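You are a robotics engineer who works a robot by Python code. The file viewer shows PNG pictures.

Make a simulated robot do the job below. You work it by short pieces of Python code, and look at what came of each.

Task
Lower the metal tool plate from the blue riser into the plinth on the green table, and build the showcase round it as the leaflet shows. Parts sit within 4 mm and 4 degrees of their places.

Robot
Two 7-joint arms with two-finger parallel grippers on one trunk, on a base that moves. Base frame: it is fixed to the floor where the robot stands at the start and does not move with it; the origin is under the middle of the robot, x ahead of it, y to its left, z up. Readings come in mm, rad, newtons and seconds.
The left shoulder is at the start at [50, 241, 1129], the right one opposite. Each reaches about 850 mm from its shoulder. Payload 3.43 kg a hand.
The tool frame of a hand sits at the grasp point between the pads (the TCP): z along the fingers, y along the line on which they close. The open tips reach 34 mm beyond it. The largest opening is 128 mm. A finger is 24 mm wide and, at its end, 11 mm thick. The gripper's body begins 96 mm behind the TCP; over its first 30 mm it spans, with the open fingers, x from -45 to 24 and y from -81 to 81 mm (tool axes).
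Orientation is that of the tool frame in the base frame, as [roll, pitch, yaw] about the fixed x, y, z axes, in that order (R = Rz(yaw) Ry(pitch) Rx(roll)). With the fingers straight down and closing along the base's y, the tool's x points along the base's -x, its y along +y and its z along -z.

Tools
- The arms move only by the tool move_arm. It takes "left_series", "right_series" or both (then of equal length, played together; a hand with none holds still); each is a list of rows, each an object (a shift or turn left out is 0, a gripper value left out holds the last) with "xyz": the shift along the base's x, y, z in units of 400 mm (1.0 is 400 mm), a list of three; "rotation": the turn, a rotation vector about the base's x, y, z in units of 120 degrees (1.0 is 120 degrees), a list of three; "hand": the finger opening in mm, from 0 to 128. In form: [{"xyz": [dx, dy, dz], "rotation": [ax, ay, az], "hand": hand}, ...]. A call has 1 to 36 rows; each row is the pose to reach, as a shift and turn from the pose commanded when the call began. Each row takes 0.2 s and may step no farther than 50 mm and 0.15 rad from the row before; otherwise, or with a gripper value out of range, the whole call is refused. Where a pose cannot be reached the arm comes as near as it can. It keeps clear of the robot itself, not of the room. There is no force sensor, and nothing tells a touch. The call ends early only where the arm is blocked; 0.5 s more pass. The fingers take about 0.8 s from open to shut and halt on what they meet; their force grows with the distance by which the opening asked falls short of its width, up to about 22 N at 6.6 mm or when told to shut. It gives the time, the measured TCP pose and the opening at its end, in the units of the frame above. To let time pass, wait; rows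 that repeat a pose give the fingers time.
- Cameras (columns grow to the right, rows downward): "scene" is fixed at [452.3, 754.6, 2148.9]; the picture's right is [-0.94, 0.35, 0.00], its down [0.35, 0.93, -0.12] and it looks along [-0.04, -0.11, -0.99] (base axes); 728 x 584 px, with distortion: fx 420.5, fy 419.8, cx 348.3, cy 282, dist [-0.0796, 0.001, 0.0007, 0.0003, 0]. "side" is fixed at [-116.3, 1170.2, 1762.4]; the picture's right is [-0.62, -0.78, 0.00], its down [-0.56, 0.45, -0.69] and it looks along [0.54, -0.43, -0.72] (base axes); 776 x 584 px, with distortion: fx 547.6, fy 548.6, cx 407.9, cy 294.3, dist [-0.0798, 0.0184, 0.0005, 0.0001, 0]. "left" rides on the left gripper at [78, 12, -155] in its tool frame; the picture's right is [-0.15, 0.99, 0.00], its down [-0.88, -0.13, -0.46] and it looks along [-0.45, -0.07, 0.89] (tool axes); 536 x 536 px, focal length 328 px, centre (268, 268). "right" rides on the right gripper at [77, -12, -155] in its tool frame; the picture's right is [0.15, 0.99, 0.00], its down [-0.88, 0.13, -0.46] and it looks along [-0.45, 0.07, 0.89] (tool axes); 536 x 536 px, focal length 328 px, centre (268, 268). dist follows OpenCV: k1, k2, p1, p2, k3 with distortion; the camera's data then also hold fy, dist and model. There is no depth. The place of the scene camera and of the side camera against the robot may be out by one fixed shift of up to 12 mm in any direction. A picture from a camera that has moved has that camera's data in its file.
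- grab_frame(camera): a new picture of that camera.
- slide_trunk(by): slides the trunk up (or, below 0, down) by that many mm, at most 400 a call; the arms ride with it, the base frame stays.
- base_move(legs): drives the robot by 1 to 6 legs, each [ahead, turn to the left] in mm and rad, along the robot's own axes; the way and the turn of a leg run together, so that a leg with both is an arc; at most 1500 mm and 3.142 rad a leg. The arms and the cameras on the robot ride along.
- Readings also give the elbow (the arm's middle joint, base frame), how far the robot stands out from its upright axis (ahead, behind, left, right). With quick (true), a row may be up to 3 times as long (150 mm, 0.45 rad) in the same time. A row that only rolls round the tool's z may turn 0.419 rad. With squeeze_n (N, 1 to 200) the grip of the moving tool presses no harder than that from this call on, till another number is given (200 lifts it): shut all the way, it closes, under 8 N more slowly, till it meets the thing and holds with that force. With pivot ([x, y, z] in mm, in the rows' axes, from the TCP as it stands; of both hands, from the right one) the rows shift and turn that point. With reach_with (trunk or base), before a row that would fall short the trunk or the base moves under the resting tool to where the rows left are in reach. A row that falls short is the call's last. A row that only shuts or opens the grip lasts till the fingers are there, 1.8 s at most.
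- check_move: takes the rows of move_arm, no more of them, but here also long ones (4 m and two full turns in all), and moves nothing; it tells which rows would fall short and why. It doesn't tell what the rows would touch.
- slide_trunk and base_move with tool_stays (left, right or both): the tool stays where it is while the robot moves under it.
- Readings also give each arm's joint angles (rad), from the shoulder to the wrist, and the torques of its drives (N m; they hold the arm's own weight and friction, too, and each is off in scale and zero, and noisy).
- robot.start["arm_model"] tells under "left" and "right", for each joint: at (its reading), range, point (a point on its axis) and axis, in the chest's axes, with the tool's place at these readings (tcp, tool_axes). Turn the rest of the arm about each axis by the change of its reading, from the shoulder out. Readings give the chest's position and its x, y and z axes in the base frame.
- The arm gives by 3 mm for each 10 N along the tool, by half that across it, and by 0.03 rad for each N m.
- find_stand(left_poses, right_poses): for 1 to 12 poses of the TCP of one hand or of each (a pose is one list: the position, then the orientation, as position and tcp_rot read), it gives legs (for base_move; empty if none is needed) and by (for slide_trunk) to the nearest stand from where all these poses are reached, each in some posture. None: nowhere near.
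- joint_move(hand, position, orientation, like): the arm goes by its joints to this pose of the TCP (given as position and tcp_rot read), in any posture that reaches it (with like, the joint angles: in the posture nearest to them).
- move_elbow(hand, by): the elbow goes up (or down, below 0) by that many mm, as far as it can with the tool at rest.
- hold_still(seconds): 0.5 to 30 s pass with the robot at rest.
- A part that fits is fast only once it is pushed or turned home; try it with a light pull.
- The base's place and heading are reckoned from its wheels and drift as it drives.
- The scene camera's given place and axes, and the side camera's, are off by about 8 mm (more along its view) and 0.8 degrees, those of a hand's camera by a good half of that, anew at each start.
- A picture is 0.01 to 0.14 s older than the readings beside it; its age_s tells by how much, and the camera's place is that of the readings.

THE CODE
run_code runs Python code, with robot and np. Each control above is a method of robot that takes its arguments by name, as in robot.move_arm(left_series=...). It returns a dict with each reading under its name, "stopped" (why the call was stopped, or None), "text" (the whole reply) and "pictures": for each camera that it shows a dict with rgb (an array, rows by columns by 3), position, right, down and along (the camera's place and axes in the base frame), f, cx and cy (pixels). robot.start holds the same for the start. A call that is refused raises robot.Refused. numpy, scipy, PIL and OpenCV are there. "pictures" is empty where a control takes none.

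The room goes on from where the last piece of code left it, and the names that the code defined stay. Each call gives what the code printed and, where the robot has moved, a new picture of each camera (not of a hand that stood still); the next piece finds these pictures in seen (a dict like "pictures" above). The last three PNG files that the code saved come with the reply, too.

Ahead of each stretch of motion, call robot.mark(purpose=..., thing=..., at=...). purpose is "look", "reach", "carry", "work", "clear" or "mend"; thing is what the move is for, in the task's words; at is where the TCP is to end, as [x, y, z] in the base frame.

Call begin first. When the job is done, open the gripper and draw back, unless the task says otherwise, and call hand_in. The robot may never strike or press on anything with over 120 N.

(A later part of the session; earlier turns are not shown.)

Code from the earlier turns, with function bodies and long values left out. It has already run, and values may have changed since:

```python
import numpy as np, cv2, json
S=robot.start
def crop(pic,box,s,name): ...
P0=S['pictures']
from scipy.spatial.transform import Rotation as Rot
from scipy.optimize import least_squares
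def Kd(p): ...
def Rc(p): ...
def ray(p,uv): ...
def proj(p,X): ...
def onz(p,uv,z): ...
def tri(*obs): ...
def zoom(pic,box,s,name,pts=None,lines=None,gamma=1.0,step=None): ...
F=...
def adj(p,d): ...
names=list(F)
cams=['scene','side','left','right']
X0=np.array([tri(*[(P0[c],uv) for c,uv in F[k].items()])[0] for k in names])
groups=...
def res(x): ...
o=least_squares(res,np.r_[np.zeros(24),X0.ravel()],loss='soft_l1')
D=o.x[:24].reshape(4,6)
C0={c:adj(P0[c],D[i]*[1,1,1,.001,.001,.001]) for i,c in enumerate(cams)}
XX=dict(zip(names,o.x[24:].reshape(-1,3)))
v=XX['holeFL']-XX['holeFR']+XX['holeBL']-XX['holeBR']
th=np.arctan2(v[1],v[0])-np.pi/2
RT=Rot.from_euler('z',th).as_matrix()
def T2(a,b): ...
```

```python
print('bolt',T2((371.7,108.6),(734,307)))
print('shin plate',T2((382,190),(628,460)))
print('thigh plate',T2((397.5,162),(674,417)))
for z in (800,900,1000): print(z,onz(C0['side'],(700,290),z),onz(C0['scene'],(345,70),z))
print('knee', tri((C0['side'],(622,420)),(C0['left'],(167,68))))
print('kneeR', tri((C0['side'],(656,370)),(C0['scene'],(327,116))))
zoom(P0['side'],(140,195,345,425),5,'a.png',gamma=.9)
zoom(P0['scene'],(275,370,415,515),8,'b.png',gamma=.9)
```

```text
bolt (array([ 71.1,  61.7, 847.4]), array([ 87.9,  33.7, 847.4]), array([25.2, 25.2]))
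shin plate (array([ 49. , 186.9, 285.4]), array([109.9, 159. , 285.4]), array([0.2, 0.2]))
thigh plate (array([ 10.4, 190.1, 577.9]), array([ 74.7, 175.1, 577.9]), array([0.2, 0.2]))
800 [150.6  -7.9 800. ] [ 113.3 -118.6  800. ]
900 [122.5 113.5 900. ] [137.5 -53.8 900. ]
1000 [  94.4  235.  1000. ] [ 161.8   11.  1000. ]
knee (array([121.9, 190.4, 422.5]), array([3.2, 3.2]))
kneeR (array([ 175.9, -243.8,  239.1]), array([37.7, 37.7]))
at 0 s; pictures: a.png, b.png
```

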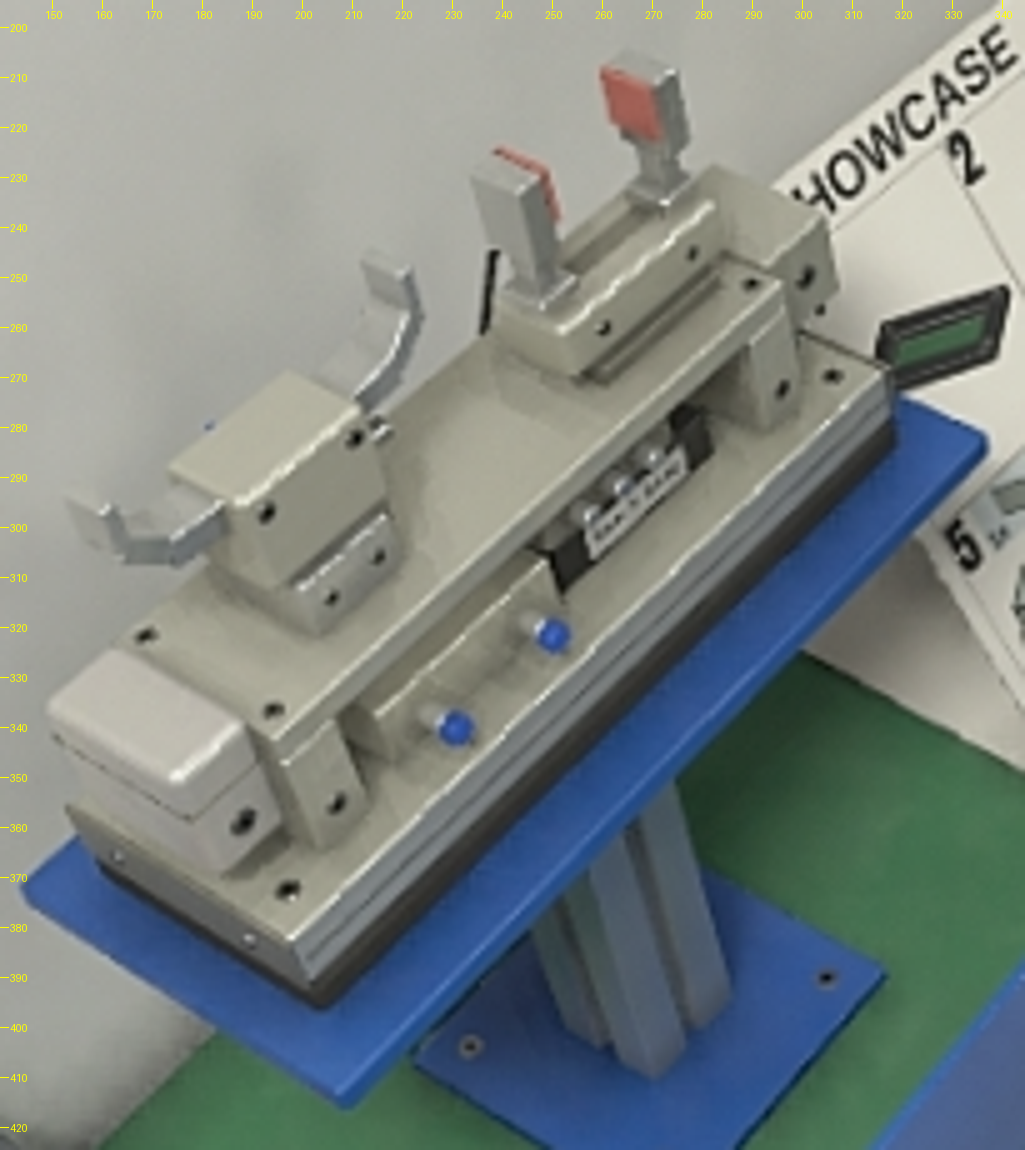

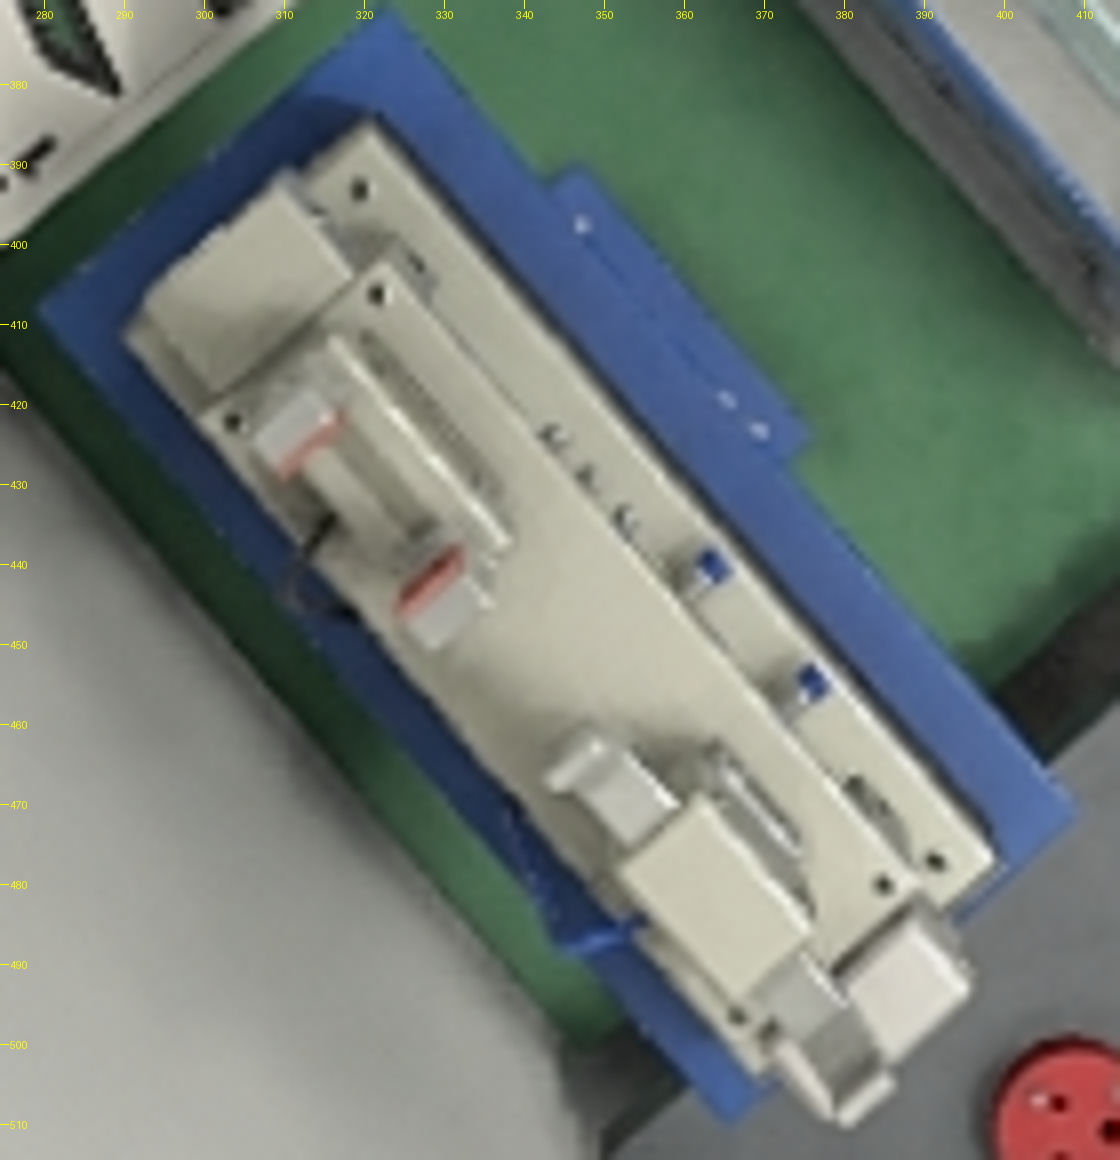

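```python
for n,a,b in [('Lbox front-outer',(396,493),(174.5,351)),('Lbox front-inner',(389.3,484.3),(189,338.5)),('Rblock front-outer',(310,391),(305,238.5)),('Rblock back-outer',(290.5,411),(282.5,227)),
 ('jawL tip front',(386,504.5),(162,296)),('jawL tip back',(380,510),(153,293.5)),('jawL2 tip',(349,461.5),(221,248.5)),('angbody FL',(376,485.5),(186,295.5)),('angbody FR',(362,469),(211.5,275)),('angbody BR',(352,478),(197,269)),
 ('pjawR top',(311.5,423.5),(267,208)),('pjawL top',(329.5,446),(241,229.5)),('base FL',(399,477),(197.5,383)),('base FR',(320.7,385),(316.5,268)),('deck FL',(388.5,479.3),(195.5,347)),('deck FR',(322.5,401.5),(296.5,251.5)),('blue1',(363.5,440.3),(250.3,321.5))]:
    print(n,*T2(a,b)[1:])
def oT(c,uv,z): return onz(C0[c],uv,z)@RT
for uv in [(148.5,336),(163.5,324),(174.5,351),(189,338.5)]: print('Lbox',oT('side',uv,1143))
for uv in [(310,391),(318.5,404),(301,419.5),(290.5,411),(293,406)]: print('Rblk',oT('scene',uv,1140))
for uv in [(153,356),(197.5,383),(316.5,268)]: print('base',oT('side',uv,1087))
for uv in [(159,368.5),(203.5,396.5),(318.5,282)]: print('bottom',oT('side',uv,1047))
for uv in [(301.5,227.5),(363,297.8),(336.3,321.2),(274.5,249)]: print('opening',oT('scene',uv,836))
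for uv in [(301.5,203.5),(386.5,300),(335.5,345),(250.5,246.5)]: print('outer',oT('scene',uv,836))
for uv in [(261,257.5),(445,169.3),(463,233.5),(290,305.5)]: print('opening',oT('left',uv,836))
for uv in [(236,146.5),(144.5,221),(180,265)]: print('lid',oT('scene',uv,820))
for uv in [(244.5,257),(175.5,273.5),(273.5,401.5),(325,358)]: pass
print('leaflet',T2((245,257),(448.5,248))[1:],T2((175.5,273.5),(402.5,146.5))[1:],T2((325,358),(354,353))[1:])
```

```text
Lbox front-outer [ 821.1  903.9 1151.4] [0.1 0.1]
Lbox front-inner [ 818.8  877.6 1154. ] [0.6 0.6]
Rblock front-outer [ 821.6  600.4 1142.1] [1.6 1.6]
Rblock back-outer [ 880.4  601.7 1144.9] [4.8 4.8]
jawL tip front [ 839.4  878.6 1233.8] [1. 1.]
jawL tip back [ 857.2  880.3 1230.6] [0.6 0.6]
jawL2 tip [ 840.7  761.7 1231.5] [0.2 0.2]
angbody FL [ 835.6  845.  1206.7] [1.2 1.2]
angbody FR [ 833.8  796.8 1208.9] [0.3 0.3]
angbody BR [ 863.3  797.9 1207.5] [0.2 0.2]
pjawR top [ 848.9  649.7 1230.8] [0.2 0.2]
pjawL top [ 850.7  710.3 1227.8] [0.8 0.8]
base FL [ 800.3  902.8 1085.7] [0.4 0.4]
base FR [ 799.2  608.  1087.5] [0.5 0.5]
deck FL [ 816.   874.8 1132.9] [0.3 0.3]
deck FR [ 813.6  636.7 1142.8] [0.3 0.3]
blue1 [ 805.1  775.4 1100.1] [0.2 0.2]
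Lbox [ 884.5  901.9 1143. ]
Lbox [ 883.3  873.2 1143. ]
Lbox [ 828.5  900.7 1143. ]
Lbox [ 827.7  872.5 1143. ]
Rblk [ 820.6  599.5 1140. ]
Rblk [ 825.1  635.4 1140. ]
Rblk [ 879.3  635.8 1140. ]
Rblk [ 885.4  604.9 1140. ]
Rblk [ 873.4  599.9 1140. ]
base [ 899.   904.6 1087. ]
base [ 799.6  903.4 1087. ]
base [ 800.   607.9 1087. ]
bottom [ 905.8  903.  1047. ]
bottom [ 802.7  902.7 1047. ]
bottom [ 803.3  605.  1047. ]
opening [554.5 202.4 836. ]
opening [554.6 501.8 836. ]
opening [665.4 502.6 836. ]
opening [664.8 199.9 836. ]
outer [503.2 141.  836. ]
outer [503.5 555.2 836. ]
outer [715.2 556.6 836. ]
outer [717.8 143.  836. ]
opening [554.3 199.6 836. ]
opening [555.2 504.1 836. ]
opening [668.1 504.1 836. ]
opening [662.1 199.8 836. ]
lid [ 539.3 -164.1  820. ]
lid [ 931.7 -163.6  820. ]
lid [930.9  33.5 820. ]
leaflet (array([754.2, 151.5, 814.1]), array([0.4, 0.4])) (array([ 905.2,  139.7, 1064.5]), array([1.2, 1.2])) (array([767.9, 566.1, 811.9]), array([0.6, 0.6]))
at 0 s; pictures: none, as the robot has not moved
```

```python
AM=S['arm_model']
def fk(h,q,full=False):
    m=AM[h]; R=np.eye(3); t=np.zeros(3); pts=[]; ax=[]
    for i in range(7):
        a=np.array(m['axis'][i]); a=a/np.linalg.norm(a); p=np.array(m['point'][i])
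        pts.append(R@p+t); ax.append(R@a)
        Ri=Rot.from_rotvec(a*(q[i]-m['at'][i])).as_matrix()
        t=R@(p-Ri@p)+t; R=R@Ri
    Rt=R@np.array(m['tool_axes']).T; p=R@np.array(m['tcp'])+t
    return (p,Rt,np.array(pts),np.array(ax)) if full else (p,Rt)
def Rdown(az,tilt=0):
    # az: azimuth (deg) of tool x (camera side); tilt>0 leans the hand's body toward the camera side
    a=np.radians(az); x=np.array([np.cos(a),np.sin(a),0]); z=np.array([0,0,-1.]); y=np.cross(z,x)
    return np.c_[x,y,z]@Rot.from_euler('y',-np.radians(tilt)).as_matrix()
def ik(h,p,R,q0,w=0.02):
    rg=np.array(AM[h]['range'])
    def f(q):
        a,b=fk(h,q); return np.r_[(a-p),200*Rot.from_matrix(b@R.T).as_rotvec(),w*(q-q0)]
    o=least_squares(f,np.clip(q0,rg[:,0]+.021,rg[:,1]-.021),bounds=(rg[:,0]+.02,rg[:,1]-.02),max_nfev=80)
    return o.x,np.linalg.norm(o.fun[:6])
np.set_printoptions(precision=2)
qL=np.array(S['left_joint angles']);qR=np.array(S['right_joint angles'])
print(Rdown(180),Rdown(180,20)[:,2])
Dd,Ll,Zc=250,660,1229
def ch(d,l,z): return np.array([d-Dd,l-Ll,z-Zc])
rng=np.random.default_rng(0)
def sols(h,p,R,n=14):
    rg=np.array(AM[h]['range']); out=[]
    for i in range(n):
        q,e=ik(h,p,R,rng.uniform(rg[:,0],rg[:,1]))
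        if e<1: out.append(q); print('  ',q,'elbow',fk(h,q,True)[2][3].round())
    return out
print('L pick');sols('left',ch(850,890,1170),Rdown(90))
print('R pick');sols('right',ch(850,616,1170),Rdown(-90))
print('L place');sols('left',ch(609,486,899),Rdown(90))
print('R place');sols('right',ch(609,212,899),Rdown(-90))
```

```text
[[-1.  0.  0.]
 [ 0.  1.  0.]
 [ 0.  0. -1.]] [ 0.34 -0.   -0.94]
L pick
   [ 2.17  0.25 -2.41  0.8  -0.71  1.58  1.87] elbow [309. 304. 159.]
   [ 2.2  -0.25  2.55  0.8  -2.53 -1.55 -1.79] elbow [304. 176. 166.]
   [ 2.12 -0.33  2.25  0.8  -2.26 -1.63 -1.88] elbow [310. 155. 146.]
   [ 1.78  0.36 -1.3   0.8  -1.67  1.95  2.02] elbow [340. 332.  67.]
   [ 1.91  0.37 -1.65  0.8  -1.37  1.83  2.01] elbow [330. 335.  98.]
R pick
   [ 1.96 -0.38  2.55  0.19  0.71  1.79  1.85] elbow [ 326. -136.   96.]
   [ 1.85 -0.21 -1.33  0.24  1.46 -1.88 -1.1 ] elbow [ 336. -156.   88.]
   [ 1.82 -0.23 -1.07  0.24  1.19 -1.91 -1.11] elbow [ 336. -155.   84.]
   [ 1.96 -0.24 -2.3   0.24 -0.7   1.77  2.  ] elbow [ 330. -152.  102.]
   [ 1.77 -0.38  0.45  0.24  2.74  1.98  1.87] elbow [ 332. -134.   76.]
   [ 1.78 -0.26 -0.67  0.24  0.78 -1.95 -1.14] elbow [ 337. -150.   78.]
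   [ 1.96 -0.38  2.55  0.19  0.71  1.79  1.85] elbow [ 326. -136.   96.]
   [ 1.82 -0.23 -1.01  0.24 -2.01  1.92  2.03] elbow [ 336. -154.   83.]
L place
   [ 1.39 -0.33 -1.69  1.2   1.43 -1.45 -0.02] elbow [332. 123. -55.]
   [ 1.57 -0.36 -1.89  1.2   1.69 -1.27 -0.02] elbow [333. 113.  -8.]
R place
   [ 1.31 -0.37  1.61  1.92  1.84  1.53  0.01] elbow [ 337. -149.  -76.]
   [ 1.91  1.49 -2.23  1.92  1.48 -1.25 -1.14] elbow [  92. -549.    2.]
   [-0.72  2.55 -0.32  1.92 -0.54  0.39  1.44] elbow [ 232. -420.  177.]
   [ 1.52 -0.34  1.83  1.92  1.71  1.33 -0.03] elbow [ 348. -157.  -20.]
   [-0.7   2.49 -0.29  1.92 -0.69  0.42  1.56] elbow [ 222. -433.  173.]
   [ 1.58  1.5  -1.89  1.92 -1.68  1.28  2.  ] elbow [  90. -549.   -6.]
   [ 0.85 -0.28  1.13  1.92  2.19  1.95  0.21] elbow [ 284. -174. -193.]
   [ 0.04  0.89  0.16  1.92  0.95 -1.94 -1.39] elbow [  77. -484. -192.]
   [ 1.08  1.51 -1.37  1.92 -1.7   1.31  2.  ] elbow [  87. -549.  -15.]
at 0 s; pictures: none, as the robot has not moved
```

```python
def Rrpy(r): return Rot.from_euler('xyz',r).as_matrix()
def pose(st,h): return np.array(st[h+'_position'],float),Rrpy(st[h+'_tcp_rot'])
def mkrows(p0,R0,poses):
    rows=[]
    for w in poses:
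        r={'xyz':list(map(float,(np.array(w[0])-p0)/400)),'rotation':list(map(float,Rot.from_matrix(w[1]@R0.T).as_rotvec()/np.radians(120)))}
        if len(w)>2 and w[2] is not None: r['hand']=float(w[2])
        rows.append(r)
    return rows
def virt(d,l,z): return ch(d,l,z)+np.array(S['chest position'])
def vcheck(L=None,Rr=None):
    kw={}
    if L: kw['left_series']=mkrows(*pose(S,'left'),[(virt(*a),b) for a,b in L])
    if Rr: kw['right_series']=mkrows(*pose(S,'right'),[(virt(*a),b) for a,b in Rr])
    r=robot.check_move(**kw); print(r['text']); return r
Dd,Ll,Zc=260,660,1229
RL,RR=Rdown(90,0),Rdown(90,-10)
path=[(760,753,1290),(850,753,1230),(850,753,1145),(850,753,1165),(700,700,1165),(609,351,1100),(609,351,899)]
r=vcheck([((d,l+137,z),RL) for d,l,z in path],[((d,l-137,z),RR) for d,l,z in path])
print(r.keys())
```

```text
left hand would fall short: row 1, 2, 3, 4, 5, 6, 7 (row 1: joint 2, 6 at its end (1 is at the shoulder); short by 14.0 mm and 0.07 rad; the last pose is in reach with the trunk moved by -50.0 mm; with reach_with the robot looks for a place from which the rows are in reach)
dict_keys(['stopped', 'text', 'left hand would fall short', 'pictures'])
at 0 s; pictures: scene, side
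```

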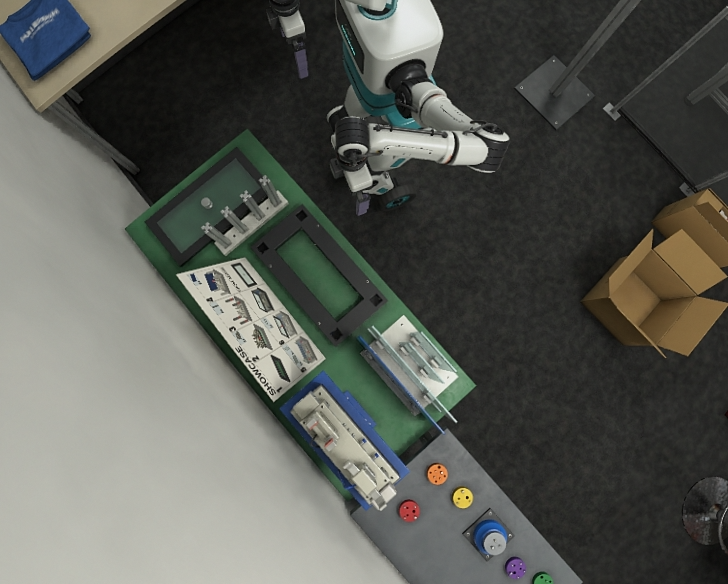

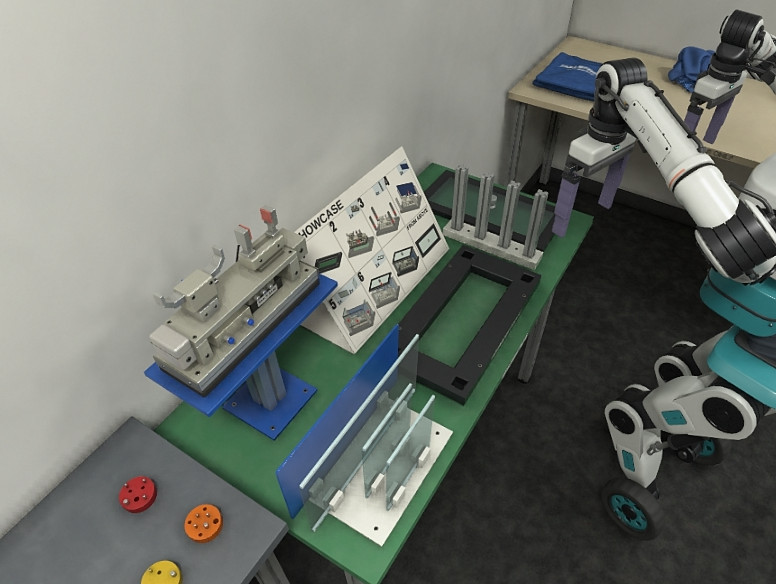

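```python
def sim(h,q,poses,n=6,w=0.3,show=True):
    p0,R0=fk(h,q)
    for p,R in poses:
        rv=Rot.from_matrix(R@R0.T).as_rotvec(); emax=0
        for t in np.linspace(0,1,n+1)[1:]:
            q,e=ik(h,p0+(p-p0)*t,Rot.from_rotvec(rv*t).as_matrix()@R0,q,w); emax=max(emax,e)
        p0,R0=p,R
        if show: print(p.round(),q,'elb',fk(h,q,True)[2][3].round(),'err',round(emax,1))
    return q
for q0 in ([1.9,0.9,-1.9,1.6,1.3,-1.8,-.9],[2.1,0.9,-2.2,1.6,1.6,-1.7,-.7],[2.0,1.1,-2.2,1.6,1.6,-1.7,-.7]):
    q,e=ik('left',np.array([380,280,-10.]),Rdown(90),np.array(q0),0.5); print(q,e,fk('left',q,True)[2][3])
    for t in (.25,.5,.75):
        p,R,pts,_=fk('left',qL+(q-qL)*t,True); print('   ',p.round(),R[:,2],pts[3].round())
qLr=q
path=[(760,773,1215),(850,773,1205),(850,753,1145),(850,753,1165),(700,700,1165),(609,351,1100),(609,351,899)]
sim('left',qLr,[(ch(d,l+137,z),RL) for d,l,z in path])
sim('right',qR,[(ch(d,l-137,z),RR) for d,l,z in path]);
```

```text
[ 2.19  1.   -1.6   1.84  2.05 -1.94 -0.64] 0.0009960505895879586 [200.77 490.46 107.78]
    [289. 444. -12.] [ 0.07 -0.28 -0.96] [  4. 537.  81.]
    [323. 398. -51.] [ 0.02 -0.43 -0.9 ] [ 62. 551.  12.]
    [362. 325. -45.] [-0.06 -0.34 -0.94] [151. 534.  22.]
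[ 2.41  0.98 -1.88  1.84  2.12 -1.84 -0.71] 0.0006443570616701487 [180.96 487.14 137.28]
    [291. 441. -16.] [ 0.08 -0.32 -0.94] [  2. 538.  77.]
    [331. 384. -54.] [ 0.02 -0.49 -0.87] [ 65. 551.  10.]
    [366. 306. -45.] [-0.06 -0.37 -0.93] [153. 532.  36.]
[ 2.37  0.98 -1.83  1.84  2.11 -1.86 -0.69] 0.0006285779387323675 [184.73 488.21 131.6 ]
    [290. 442. -15.] [ 0.08 -0.31 -0.95] [  2. 538.  78.]
    [329. 387. -53.] [ 0.02 -0.48 -0.88] [ 64. 551.  11.]
    [366. 310. -45.] [-0.06 -0.37 -0.93] [152. 533.  33.]
[500 250 -14] [ 2.2   0.66 -1.86  1.35  2.03 -1.79 -0.9 ] elb [261. 416. 147.] err 0.0
[590 250 -24] [ 2.06  0.38 -1.88  0.77  1.97 -1.81 -1.2 ] elb [314. 338. 133.] err 0.0
[590 230 -84] [ 1.99  0.43 -1.89  0.95  1.96 -1.68 -1.09] elb [318. 352. 112.] err 0.0
[590 230 -64] [ 2.01  0.4  -1.88  0.9   1.97 -1.72 -1.11] elb [317. 345. 119.] err 0.0
[440 177 -64] [ 2.19  0.67 -1.84  1.71  2.06 -1.63 -0.58] elb [262. 417. 144.] err 0.0
[ 349 -172 -129] [ 2.08 -0.32 -1.75  1.23  2.15 -1.43 -0.1 ] elb [302. 123. 138.] err 0.0
[ 349 -172 -330] [ 1.64 -0.38 -1.97  1.25  1.78 -1.19  0.  ] elb [331. 108.  13.] err 0.0
[500 -24 -14] [ 1.95  0.23 -1.45  1.17 -1.2   1.75 -0.54] elb [ 333. -293.  116.] err 0.0
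[590 -24 -24] [ 1.93 -0.09 -1.51  0.42 -1.29  1.81 -0.99] elb [ 337. -193.  108.] err 0.0
[590 -44 -84] [ 1.82  0.1  -1.53  0.76 -1.31  1.69 -0.87] elb [ 350. -253.   78.] err 0.0
[590 -44 -64] [ 1.86  0.07 -1.52  0.7  -1.3   1.72 -0.89] elb [ 348. -244.   88.] err 0.0
[440 -97 -64] [ 1.89  0.58 -1.46  1.68 -1.19  1.66 -0.41] elb [ 305. -395.   88.] err 0.0
[ 349 -446 -129] [ 1.81  1.56 -1.48  1.84 -1.3   1.84 -1.22] elb [  71. -551.    7.] err 0.0
[ 349 -446 -330] [ 1.5   1.57 -1.81  1.85 -1.48  1.22 -1.33] elb [  70. -551.   -6.] err 0.0
at 0 s; pictures: none, as the robot has not moved
```

```python
LOG=[]
def keep(r,tag):
    global st
    st=r; LOG.append((tag,r))
    if r.get('stopped'): print('STOPPED',r['stopped'])
    return r
def rpy(R): return list(map(float,Rot.from_matrix(R).as_euler('xyz')))
RL=Rdown(90,10)
q,e=ik('left',np.array([380,270,-10.]),RL,np.array([2.25,0.98,-1.75,1.84,2.05,-1.8,-0.69]),0.5); print(q,e)
robot.mark(purpose='reach',thing='metal tool plate',at=[379,270,1215])
keep(robot.slide_trunk(by=97),'trunk'); print(st['text'])
cp=np.array(st['chest position'])
keep(robot.joint_move(hand='left',position=list(map(float,cp+[380,270,-10])),orientation=rpy(RL),like=list(map(float,q))),'jm'); print(st['text'])
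```

```text
[ 2.27  1.07 -1.71  1.83  2.16 -1.81 -0.71] 0.00014774407363459639
clock: 1.8
left_position: [301.4, 413.8, 1266.2]
left_tcp_rot: [3.141, 0.002, -3.139]
left_gripper_width: 128.2
left_joint angles: [0.234, 2.178, 0.236, 1.798, 2.292, -1.848, 0.335]
left_joint torques: [3.72, 9.24, 4.57, -3.75, 0.04, -0.09, -0.16]
left_elbow: [26.5, 494.0, 1406.5]
right_position: [305.9, 4.3, 1260.4]
right_tcp_rot: [3.141, -0.001, 3.141]
right_gripper_width: 128.2
right_joint angles: [2.028, 0.148, -1.154, 1.644, -1.04, 1.97, -1.436]
right_joint torques: [11.21, 1.97, 6.99, -3.09, 0.15, 0.02, 0.0]
right_elbow: [325.0, -270.2, 1368.4]
trunk travel left (down, up): [-397.0, 4.0]
robot x, y, heading: [-0.1, 0.2, 0.002]
stands out: [387.0, 280.0, 564.0, 329.0]
chest position: [-0.5, -0.0, 1225.1]
chest axes: [[1.0, 0.0, -0.0002], [0.0, 1.0, 0.0], [0.0002, 0.0, 1.0]]
clock: 6.1
left_position: [379.8, 269.6, 1214.7]
left_tcp_rot: [3.14, 0.179, 1.571]
left_gripper_width: 128.2
left_joint angles: [2.239, 1.072, -1.67, 1.834, 2.149, -1.817, -0.696]
left_joint torques: [8.34, -4.49, 5.4, -2.77, 0.14, 0.09, -0.08]
left_elbow: [179.8, 504.1, 1326.8]
right_position: [304.8, 3.5, 1260.3]
right_tcp_rot: [3.141, 0.001, -3.14]
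right_gripper_width: 128.2
right_joint angles: [2.025, 0.147, -1.15, 1.644, -1.042, 1.974, -1.436]
right_joint torques: [10.82, 2.32, 6.77, -2.8, 0.08, -0.08, 0.07]
right_elbow: [323.9, -272.5, 1369.9]
trunk travel left (down, up): [-397.0, 4.0]
robot x, y, heading: [-0.1, 0.2, 0.002]
stands out: [460.0, 280.0, 568.0, 329.0]
chest position: [-0.7, -0.1, 1225.5]
chest axes: [[1.0, 0.0, 0.0], [0.0, 1.0, 0.0], [0.0, 0.0, 1.0]]
at 6 s; pictures: scene, right, left, side
```

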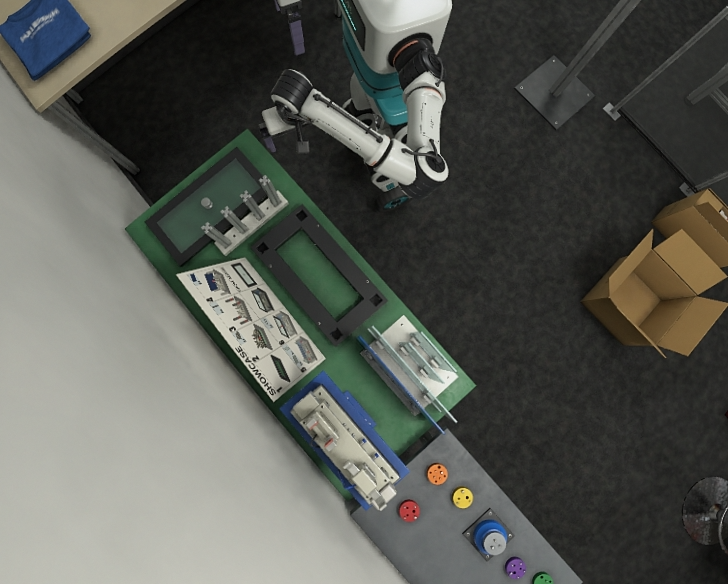

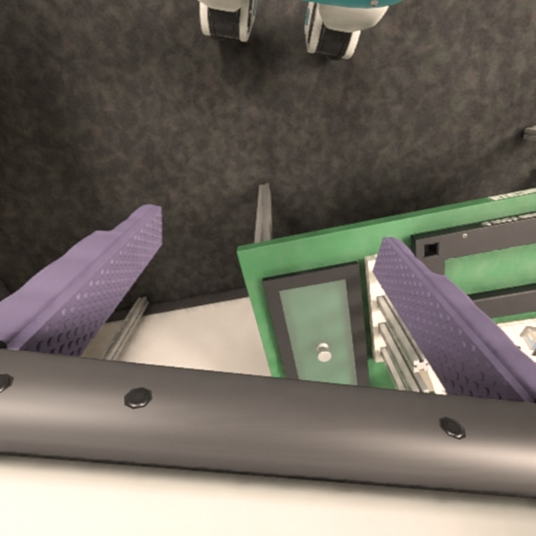

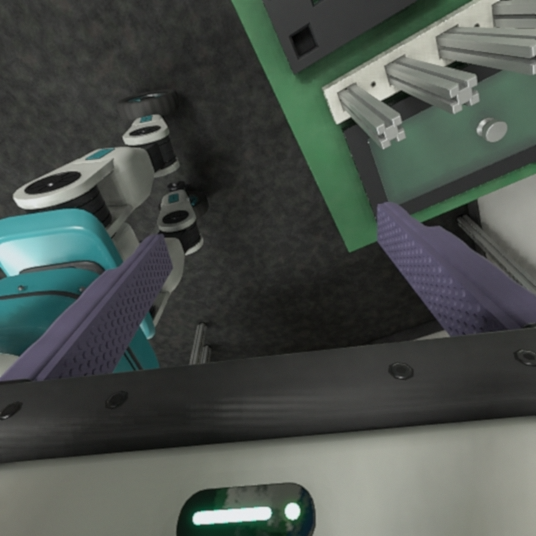

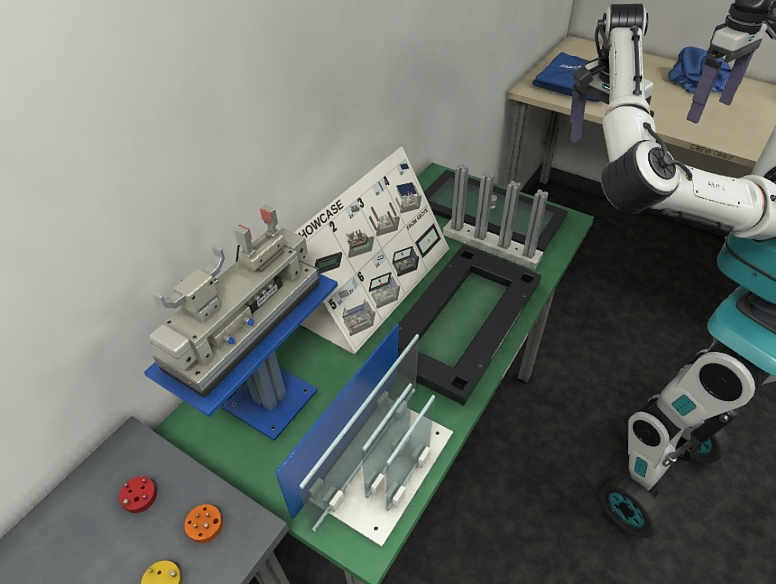

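```python
P1=dict(seen)
zoom(P1['left'],(270,0,536,180),4.5,'a.png',gamma=.8)
zoom(P1['right'],(230,180,536,400),3.5,'b.png',gamma=.8)
def virt(d,l,z): return ch(d,l,z)+np.array(st['chest position'])
def vcheck(L=None,Rr=None):
    kw={}
    if L: kw['left_series']=mkrows(*pose(st,'left'),[(virt(*a),b) for a,b in L])
    if Rr: kw['right_series']=mkrows(*pose(st,'right'),[(virt(*a),b) for a,b in Rr])
    r=robot.check_move(**kw); print(r['text']); return r
Zc=1225
path=[(760,753,1215),(850,753,1205),(850,753,1145),(850,753,1165),(700,700,1165),(609,351,1100),(609,351,1000),(609,351,899)]
for Dd,Ll in [(260,660),(270,640),(280,620),(250,680)]:
    print(Dd,Ll)
    r=vcheck([((d,l+137,z),RL) for d,l,z in path],[((d,l-137,z),RR) for d,l,z in path])
for z in (750,800,850,900,950): print(z,onz(P1['left'],(118,250),z),onz(C0['side'],(707,326),z),onz(C0['side'],(716,255),z))
```

```text
260 660
every row is in reach
270 640
every row is in reach
280 620
every row is in reach
250 680
every row is in reach
750 [ 21.19  21.44 750.  ] [ 84.6   33.63 750.  ] [ 210.24 -235.95  750.  ]
800 [ 51.71  50.67 800.  ] [ 74.47  89.35 800.  ] [ 193.96 -167.03  800.  ]
850 [ 82.23  79.9  850.  ] [ 64.34 145.07 850.  ] [177.68 -98.11 850.  ]
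900 [112.74 109.13 900.  ] [ 54.21 200.79 900.  ] [161.4  -29.19 900.  ]
950 [143.26 138.36 950.  ] [ 44.09 256.51 950.  ] [145.11  39.73 950.  ]
at 6 s; pictures: scene, side, a.png, b.png
```

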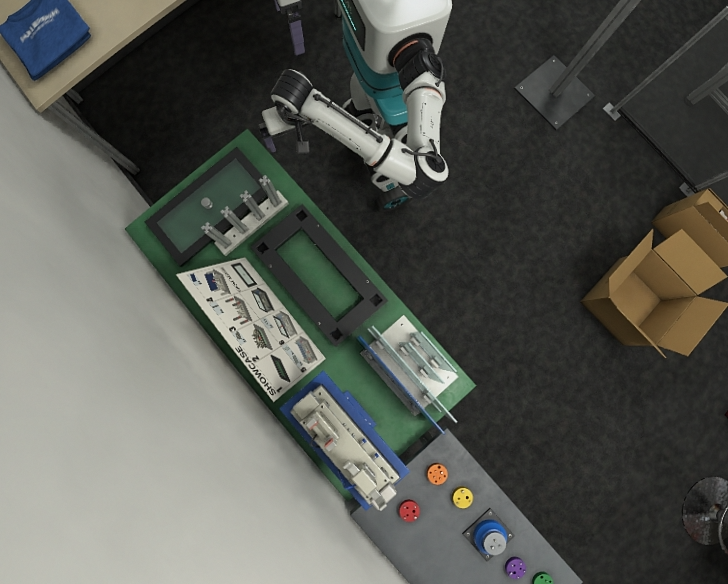

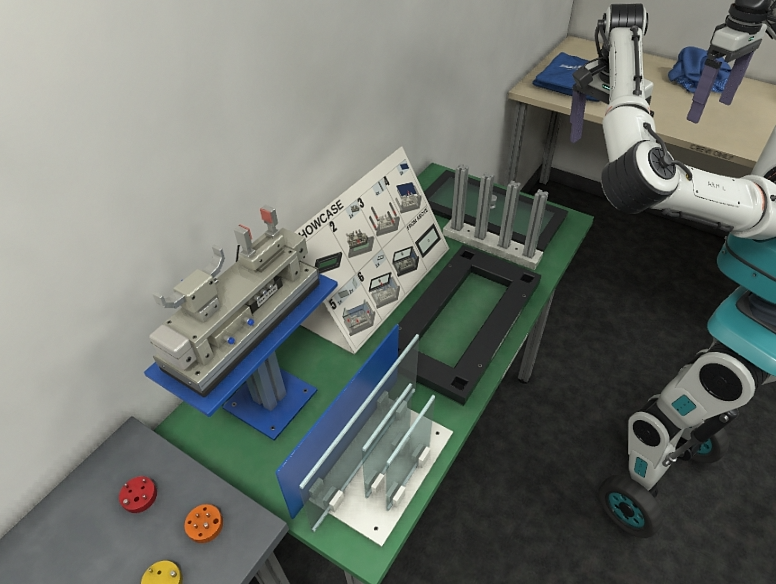

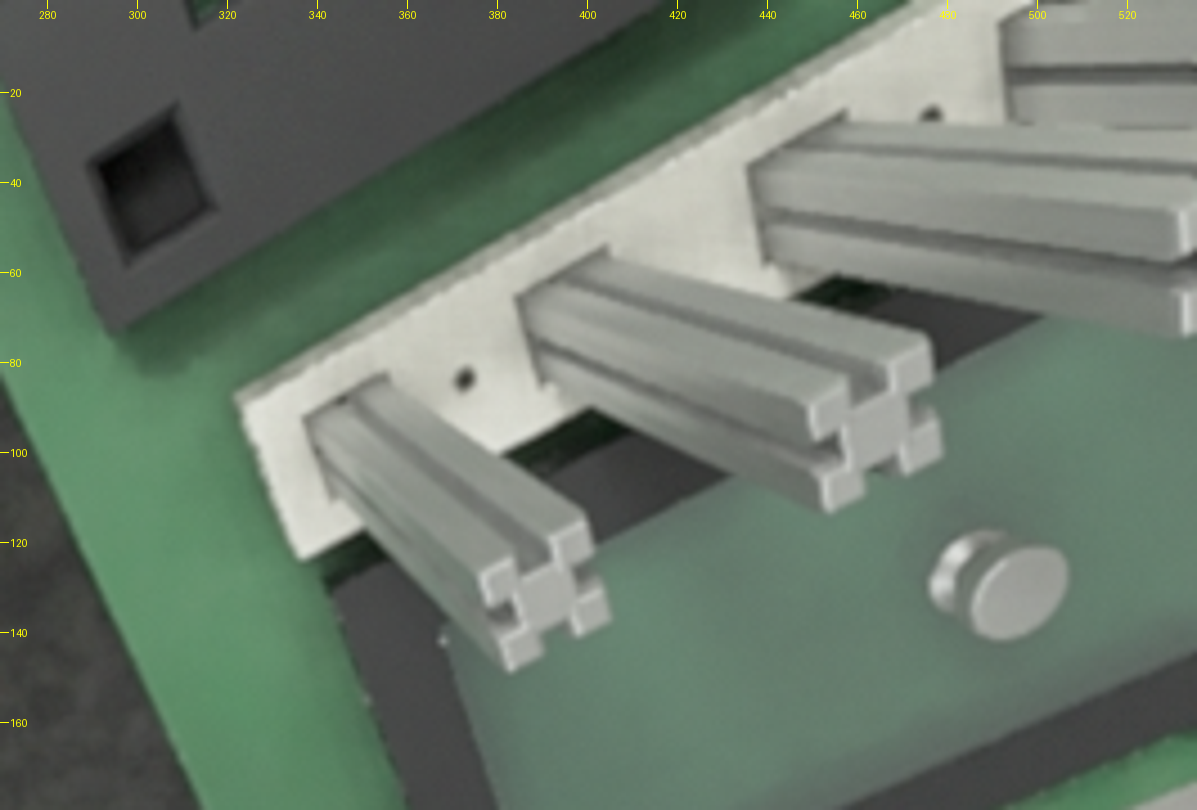

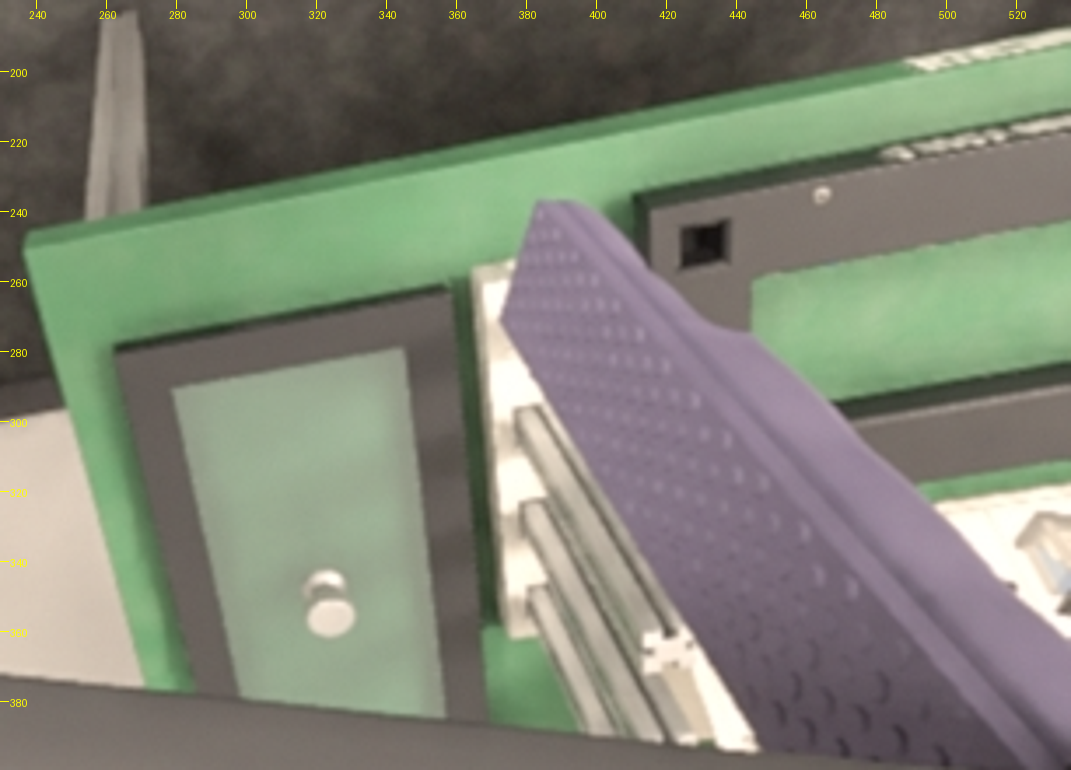

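```python
def Rlean(az,laz,t):
    # tool x azimuth az, body leaning t deg toward azimuth laz
    a=np.radians(laz); ax=np.array([-np.sin(a),np.cos(a),0])
    return Rot.from_rotvec(ax*np.radians(t)).as_matrix()@Rdown(az)
print(Rlean(90,90,10)-Rdown(90,10))
Dd,Ll=265,645
R0_=Rdown(0);R9=Rdown(90)
away=[((600,1000,1230),RL)]
print('posts')
seq=[((609,212,1050),R9),((771,75,1060),R0_),((771,75,990),R0_),((771,75,1050),R0_),((691,532,1190),R0_),((691,532,990),R0_),((691,532,1060),R0_),((560,75,1060),R0_),((560,75,990),R0_),((527,170,1050),R0_),((527,170,990),R0_),((527,532,1190),R0_),((527,532,990),R0_)]
vcheck(away*len(seq),seq)
print('panes')
seq=[((646,753,1050),R9),((646,753,975),R9),((646,753,1200),R9),((691,351,1200),R9),((691,351,990),R9),((527,351,1200),R9),((527,351,990),R9),((527,351,1060),R9),((510,753,1060),R9),((510,753,975),R9),((510,753,1200),R9),((609,532,1200),R0_),((609,532,990),R0_),((609,170,1200),R0_),((609,170,990),R0_)]
vcheck(away*len(seq),seq)
print('lid')
for az,t in [(-48,-25),(-48,-30),(-90,-25),(-70,-30)]:
    seq=[((609,170,1100),R0_),((734,-67,950),Rdown(az,t)),((734,-67,845),Rdown(az,t)),((734,-67,1100),Rdown(az,t)),((609,351,1100),Rdown(az+90,t)),((609,351,1050),Rdown(az+90,t))]
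    vcheck(away*len(seq),seq)
```

```text
[[0. 0. 0.]
 [0. 0. 0.]
 [0. 0. 0.]]
posts
right hand would fall short: row 2, 3, 4, 5, 6, 7, 8, 9, 10, 11, 12, 13 (row 2: joint 7 at its end (1 is at the shoulder); short by 135.0 mm and 2.985 rad; another posture of the arm reaches the last pose; with reach_with the robot looks for a place from which the rows are in reach)
panes
right hand would fall short: row 7, 8, 9, 12, 13, 14, 15 (row 7: joint 4 at its end (1 is at the shoulder); short by 53.0 mm and 0.0 rad; another posture of the arm reaches the last pose; with reach_with the robot looks for a place from which the rows are in reach)
lid
right hand would fall short: row 1, 2, 3, 4, 5 (row 1: joint 6, 7 at its end (1 is at the shoulder); short by 298.0 mm and 1.85 rad; another posture of the arm reaches the last pose; with reach_with the robot looks for a place from which the rows are in reach)
right hand would fall short: row 1, 2, 3, 4, 5 (row 1: joint 6, 7 at its end (1 is at the shoulder); short by 298.0 mm and 1.85 rad; another posture of the arm reaches the last pose; with reach_with the robot looks for a place from which the rows are in reach)
right hand would fall short: row 1, 2, 3, 4, 5, 6 (row 1: joint 6, 7 at its end (1 is at the shoulder); short by 298.0 mm and 1.85 rad; the last pose is in reach with the trunk moved by -100.0 mm; with reach_with the robot looks for a place from which the rows are in reach)
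right hand would fall short: row 1, 2, 3, 4, 5, 6 (row 1: joint 6, 7 at its end (1 is at the shoulder); short by 298.0 mm and 1.85 rad; the last pose is in reach with the trunk moved by -100.0 mm; with reach_with the robot looks for a place from which the rows are in reach)
at 6 s; pictures: scene, side
```

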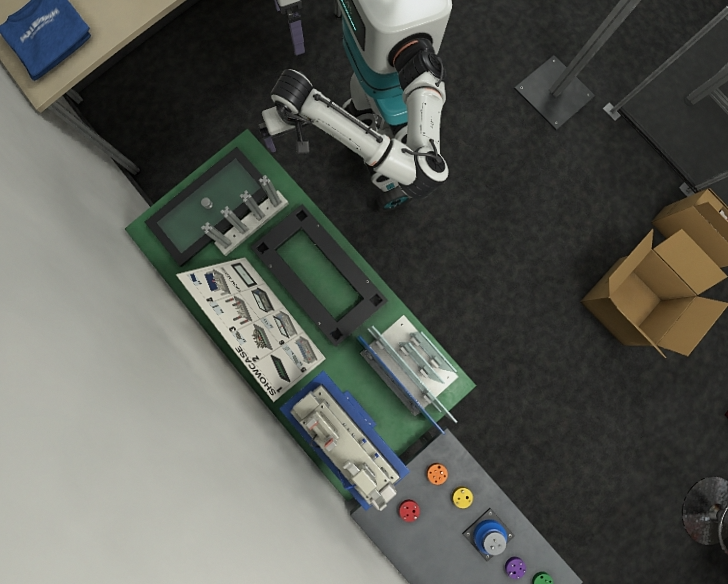

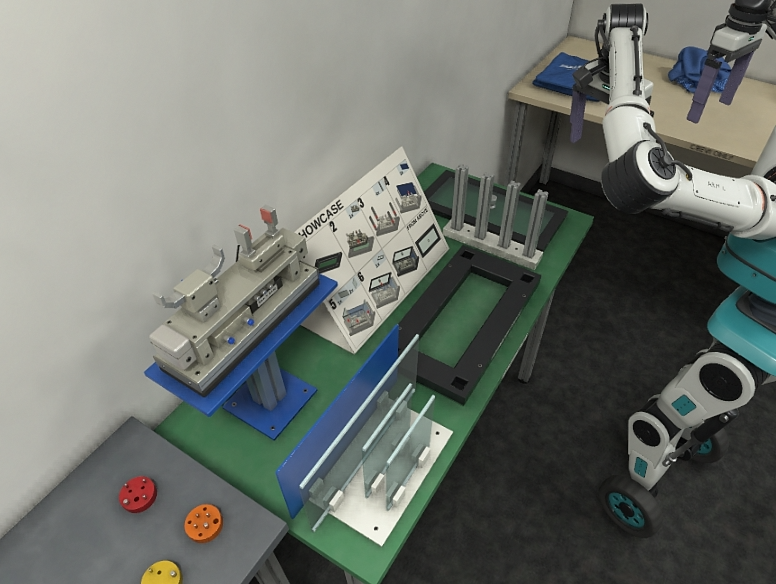

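```python
def mkrows(p0,R0,poses):
    rows=[];prev=np.zeros(3)
    for w in poses:
        rv=Rot.from_matrix(w[1]@R0.T).as_rotvec(); n=np.linalg.norm(rv)
        if n>1e-6:
            alt=rv*(1-2*np.pi/n)
            if np.linalg.norm(alt-prev)<np.linalg.norm(rv-prev): rv=alt
        prev=rv
        r={'xyz':list(map(float,(np.array(w[0])-p0)/400)),'rotation':list(map(float,rv/np.radians(120)))}
        if len(w)>2 and w[2] is not None: r['hand']=float(w[2])
        rows.append(r)
    return rows
Dd,Ll=255,650
pre=[((700,500,1200),R9)]
def vc(seq):
    seq=pre+seq; return vcheck(away*len(seq),seq)
print('plate'); RR=Rdown(90,-12); vcheck([((d,l+137,z),RL) for d,l,z in path],[((d,l-137,z),RR) for d,l,z in path])
print('posts')
vc([((771,75,1060),R0_),((771,75,990),R0_),((771,75,1050),R0_),((691,532,1190),R0_),((691,532,990),R0_),((691,532,1060),R0_),((700,75,1060),R0_),((700,75,990),R0_),((700,75,1050),R0_),((527,532,1190),R0_),((527,532,990),R0_)])
vc([((560,75,1060),R0_),((560,75,990),R0_),((527,170,1050),R0_),((527,170,990),R0_),((691,170,1050),R0_),((691,170,990),R0_)])
print('panes')
for t in (-10,-25,-35):
    Rp=Rdown(90,t)
    vc([((600,753,1050),Rp),((600,753,975),Rp),((600,753,1200),Rp),((527,351,1200),Rp),((527,351,990),Rp),((527,351,1060),Rp)])
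for t in (0,-10,-20):
    Rp=Rdown(90,t);Rq=Rdown(0,t)
    vc([((510,753,1060),Rp),((510,753,975),Rp),((510,753,1200),Rp),((609,532,1200),Rq),((609,532,990),Rq),((609,532,1060),Rq),((556,753,1060),Rp),((556,753,975),Rp),((556,753,1200),Rp),((609,170,1200),Rq),((609,170,990),Rq)])
print('lid')
for az,t in [(-48,-25),(-48,-35),(-20,-30)]:
    vc([((609,170,1100),R0_),((734,-67,950),Rdown(az,t)),((734,-67,845),Rdown(az,t)),((734,-67,1100),Rdown(az,t)),((609,351,1100),Rdown(az+90,t)),((609,351,1050),Rdown(az+90,t))])
```

```text
plate
every row is in reach
posts
every row is in reach
every row is in reach
panes
every row is in reach
every row is in reach
every row is in reach
every row is in reach
every row is in reach
every row is in reach
lid
every row is in reach
every row is in reach
every row is in reach
at 6 s; pictures: scene, side
```

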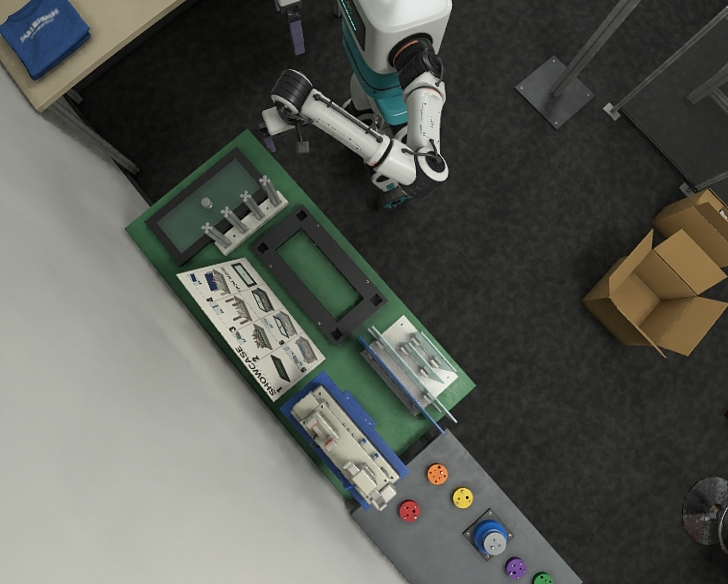

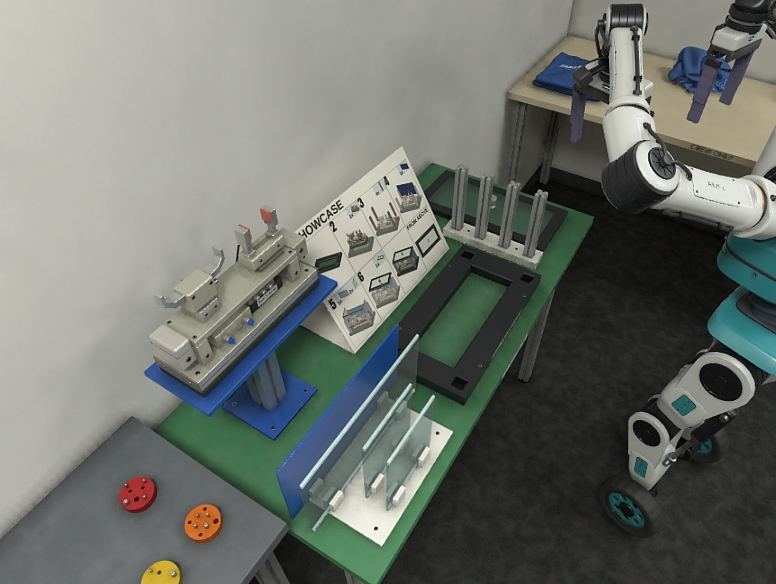

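```python
VIEWS={}  # name -> dict(pic,cam,stage,Rtool,ptool)
def addview(name,pic,cam,stage,state=None):
    v=dict(pic=pic,cam=cam,stage=stage)
    if cam in('left','right'): v['p'],v['R']=pose(state,cam)
    VIEWS[name]=v
addview('scene',P0['scene'],'scene',0);addview('side',P0['side'],'side',0)
addview('left',P0['left'],'left',0,S);addview('right',P0['right'],'right',0,S)
addview('l1',P1['left'],'left',0,st);addview('r1',P1['right'],'right',0,st)
for n in('left','l1','right','r1'):
    v=VIEWS[n]; print(n,(v['pic']['position']-v['p'])@v['R'],np.round(Rc(v['pic'])@v['R'],4).ravel()*100)
def addobs(view,**kw):
    for k,uv in kw.items(): F.setdefault(k,{})[view]=uv
addobs('l1',rackS1=(372.7,83.7),rackS2=(476.5,25),post1=(390.5,131.7),post2=(464,94.5),knob=(496,131.3),holeFR=(303.3,40.5))
addobs('r1',scrA=(464.3,235.2),holeFR=(431,249),knob=(324,355),tabFR=(236.5,250.5))
print(proj(P1['right'],XX['post1']),proj(P1['right'],XX['post2']))
```

```text
left [  78.36   12.   -156.65] [-14.66  98.92   0.14 -88.13 -13.   -45.43 -44.92  -6.78  89.09]
l1 [  78.29   10.07 -155.31] [-14.72  98.91   0.25 -88.09 -12.99 -45.5  -44.98  -6.92  89.05]
right [  76.86  -10.69 -155.68] [ 14.31  98.97   0.11 -88.16  12.8  -45.43 -44.98   6.4   89.08]
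r1 [  76.36  -11.69 -155.68] [ 14.31  98.97  -0.1  -88.12  12.7  -45.55 -45.06   6.61  89.03]
[416.44 328.4 ] [416.96 363.15]
at 6 s; pictures: none, as the robot has not moved
```

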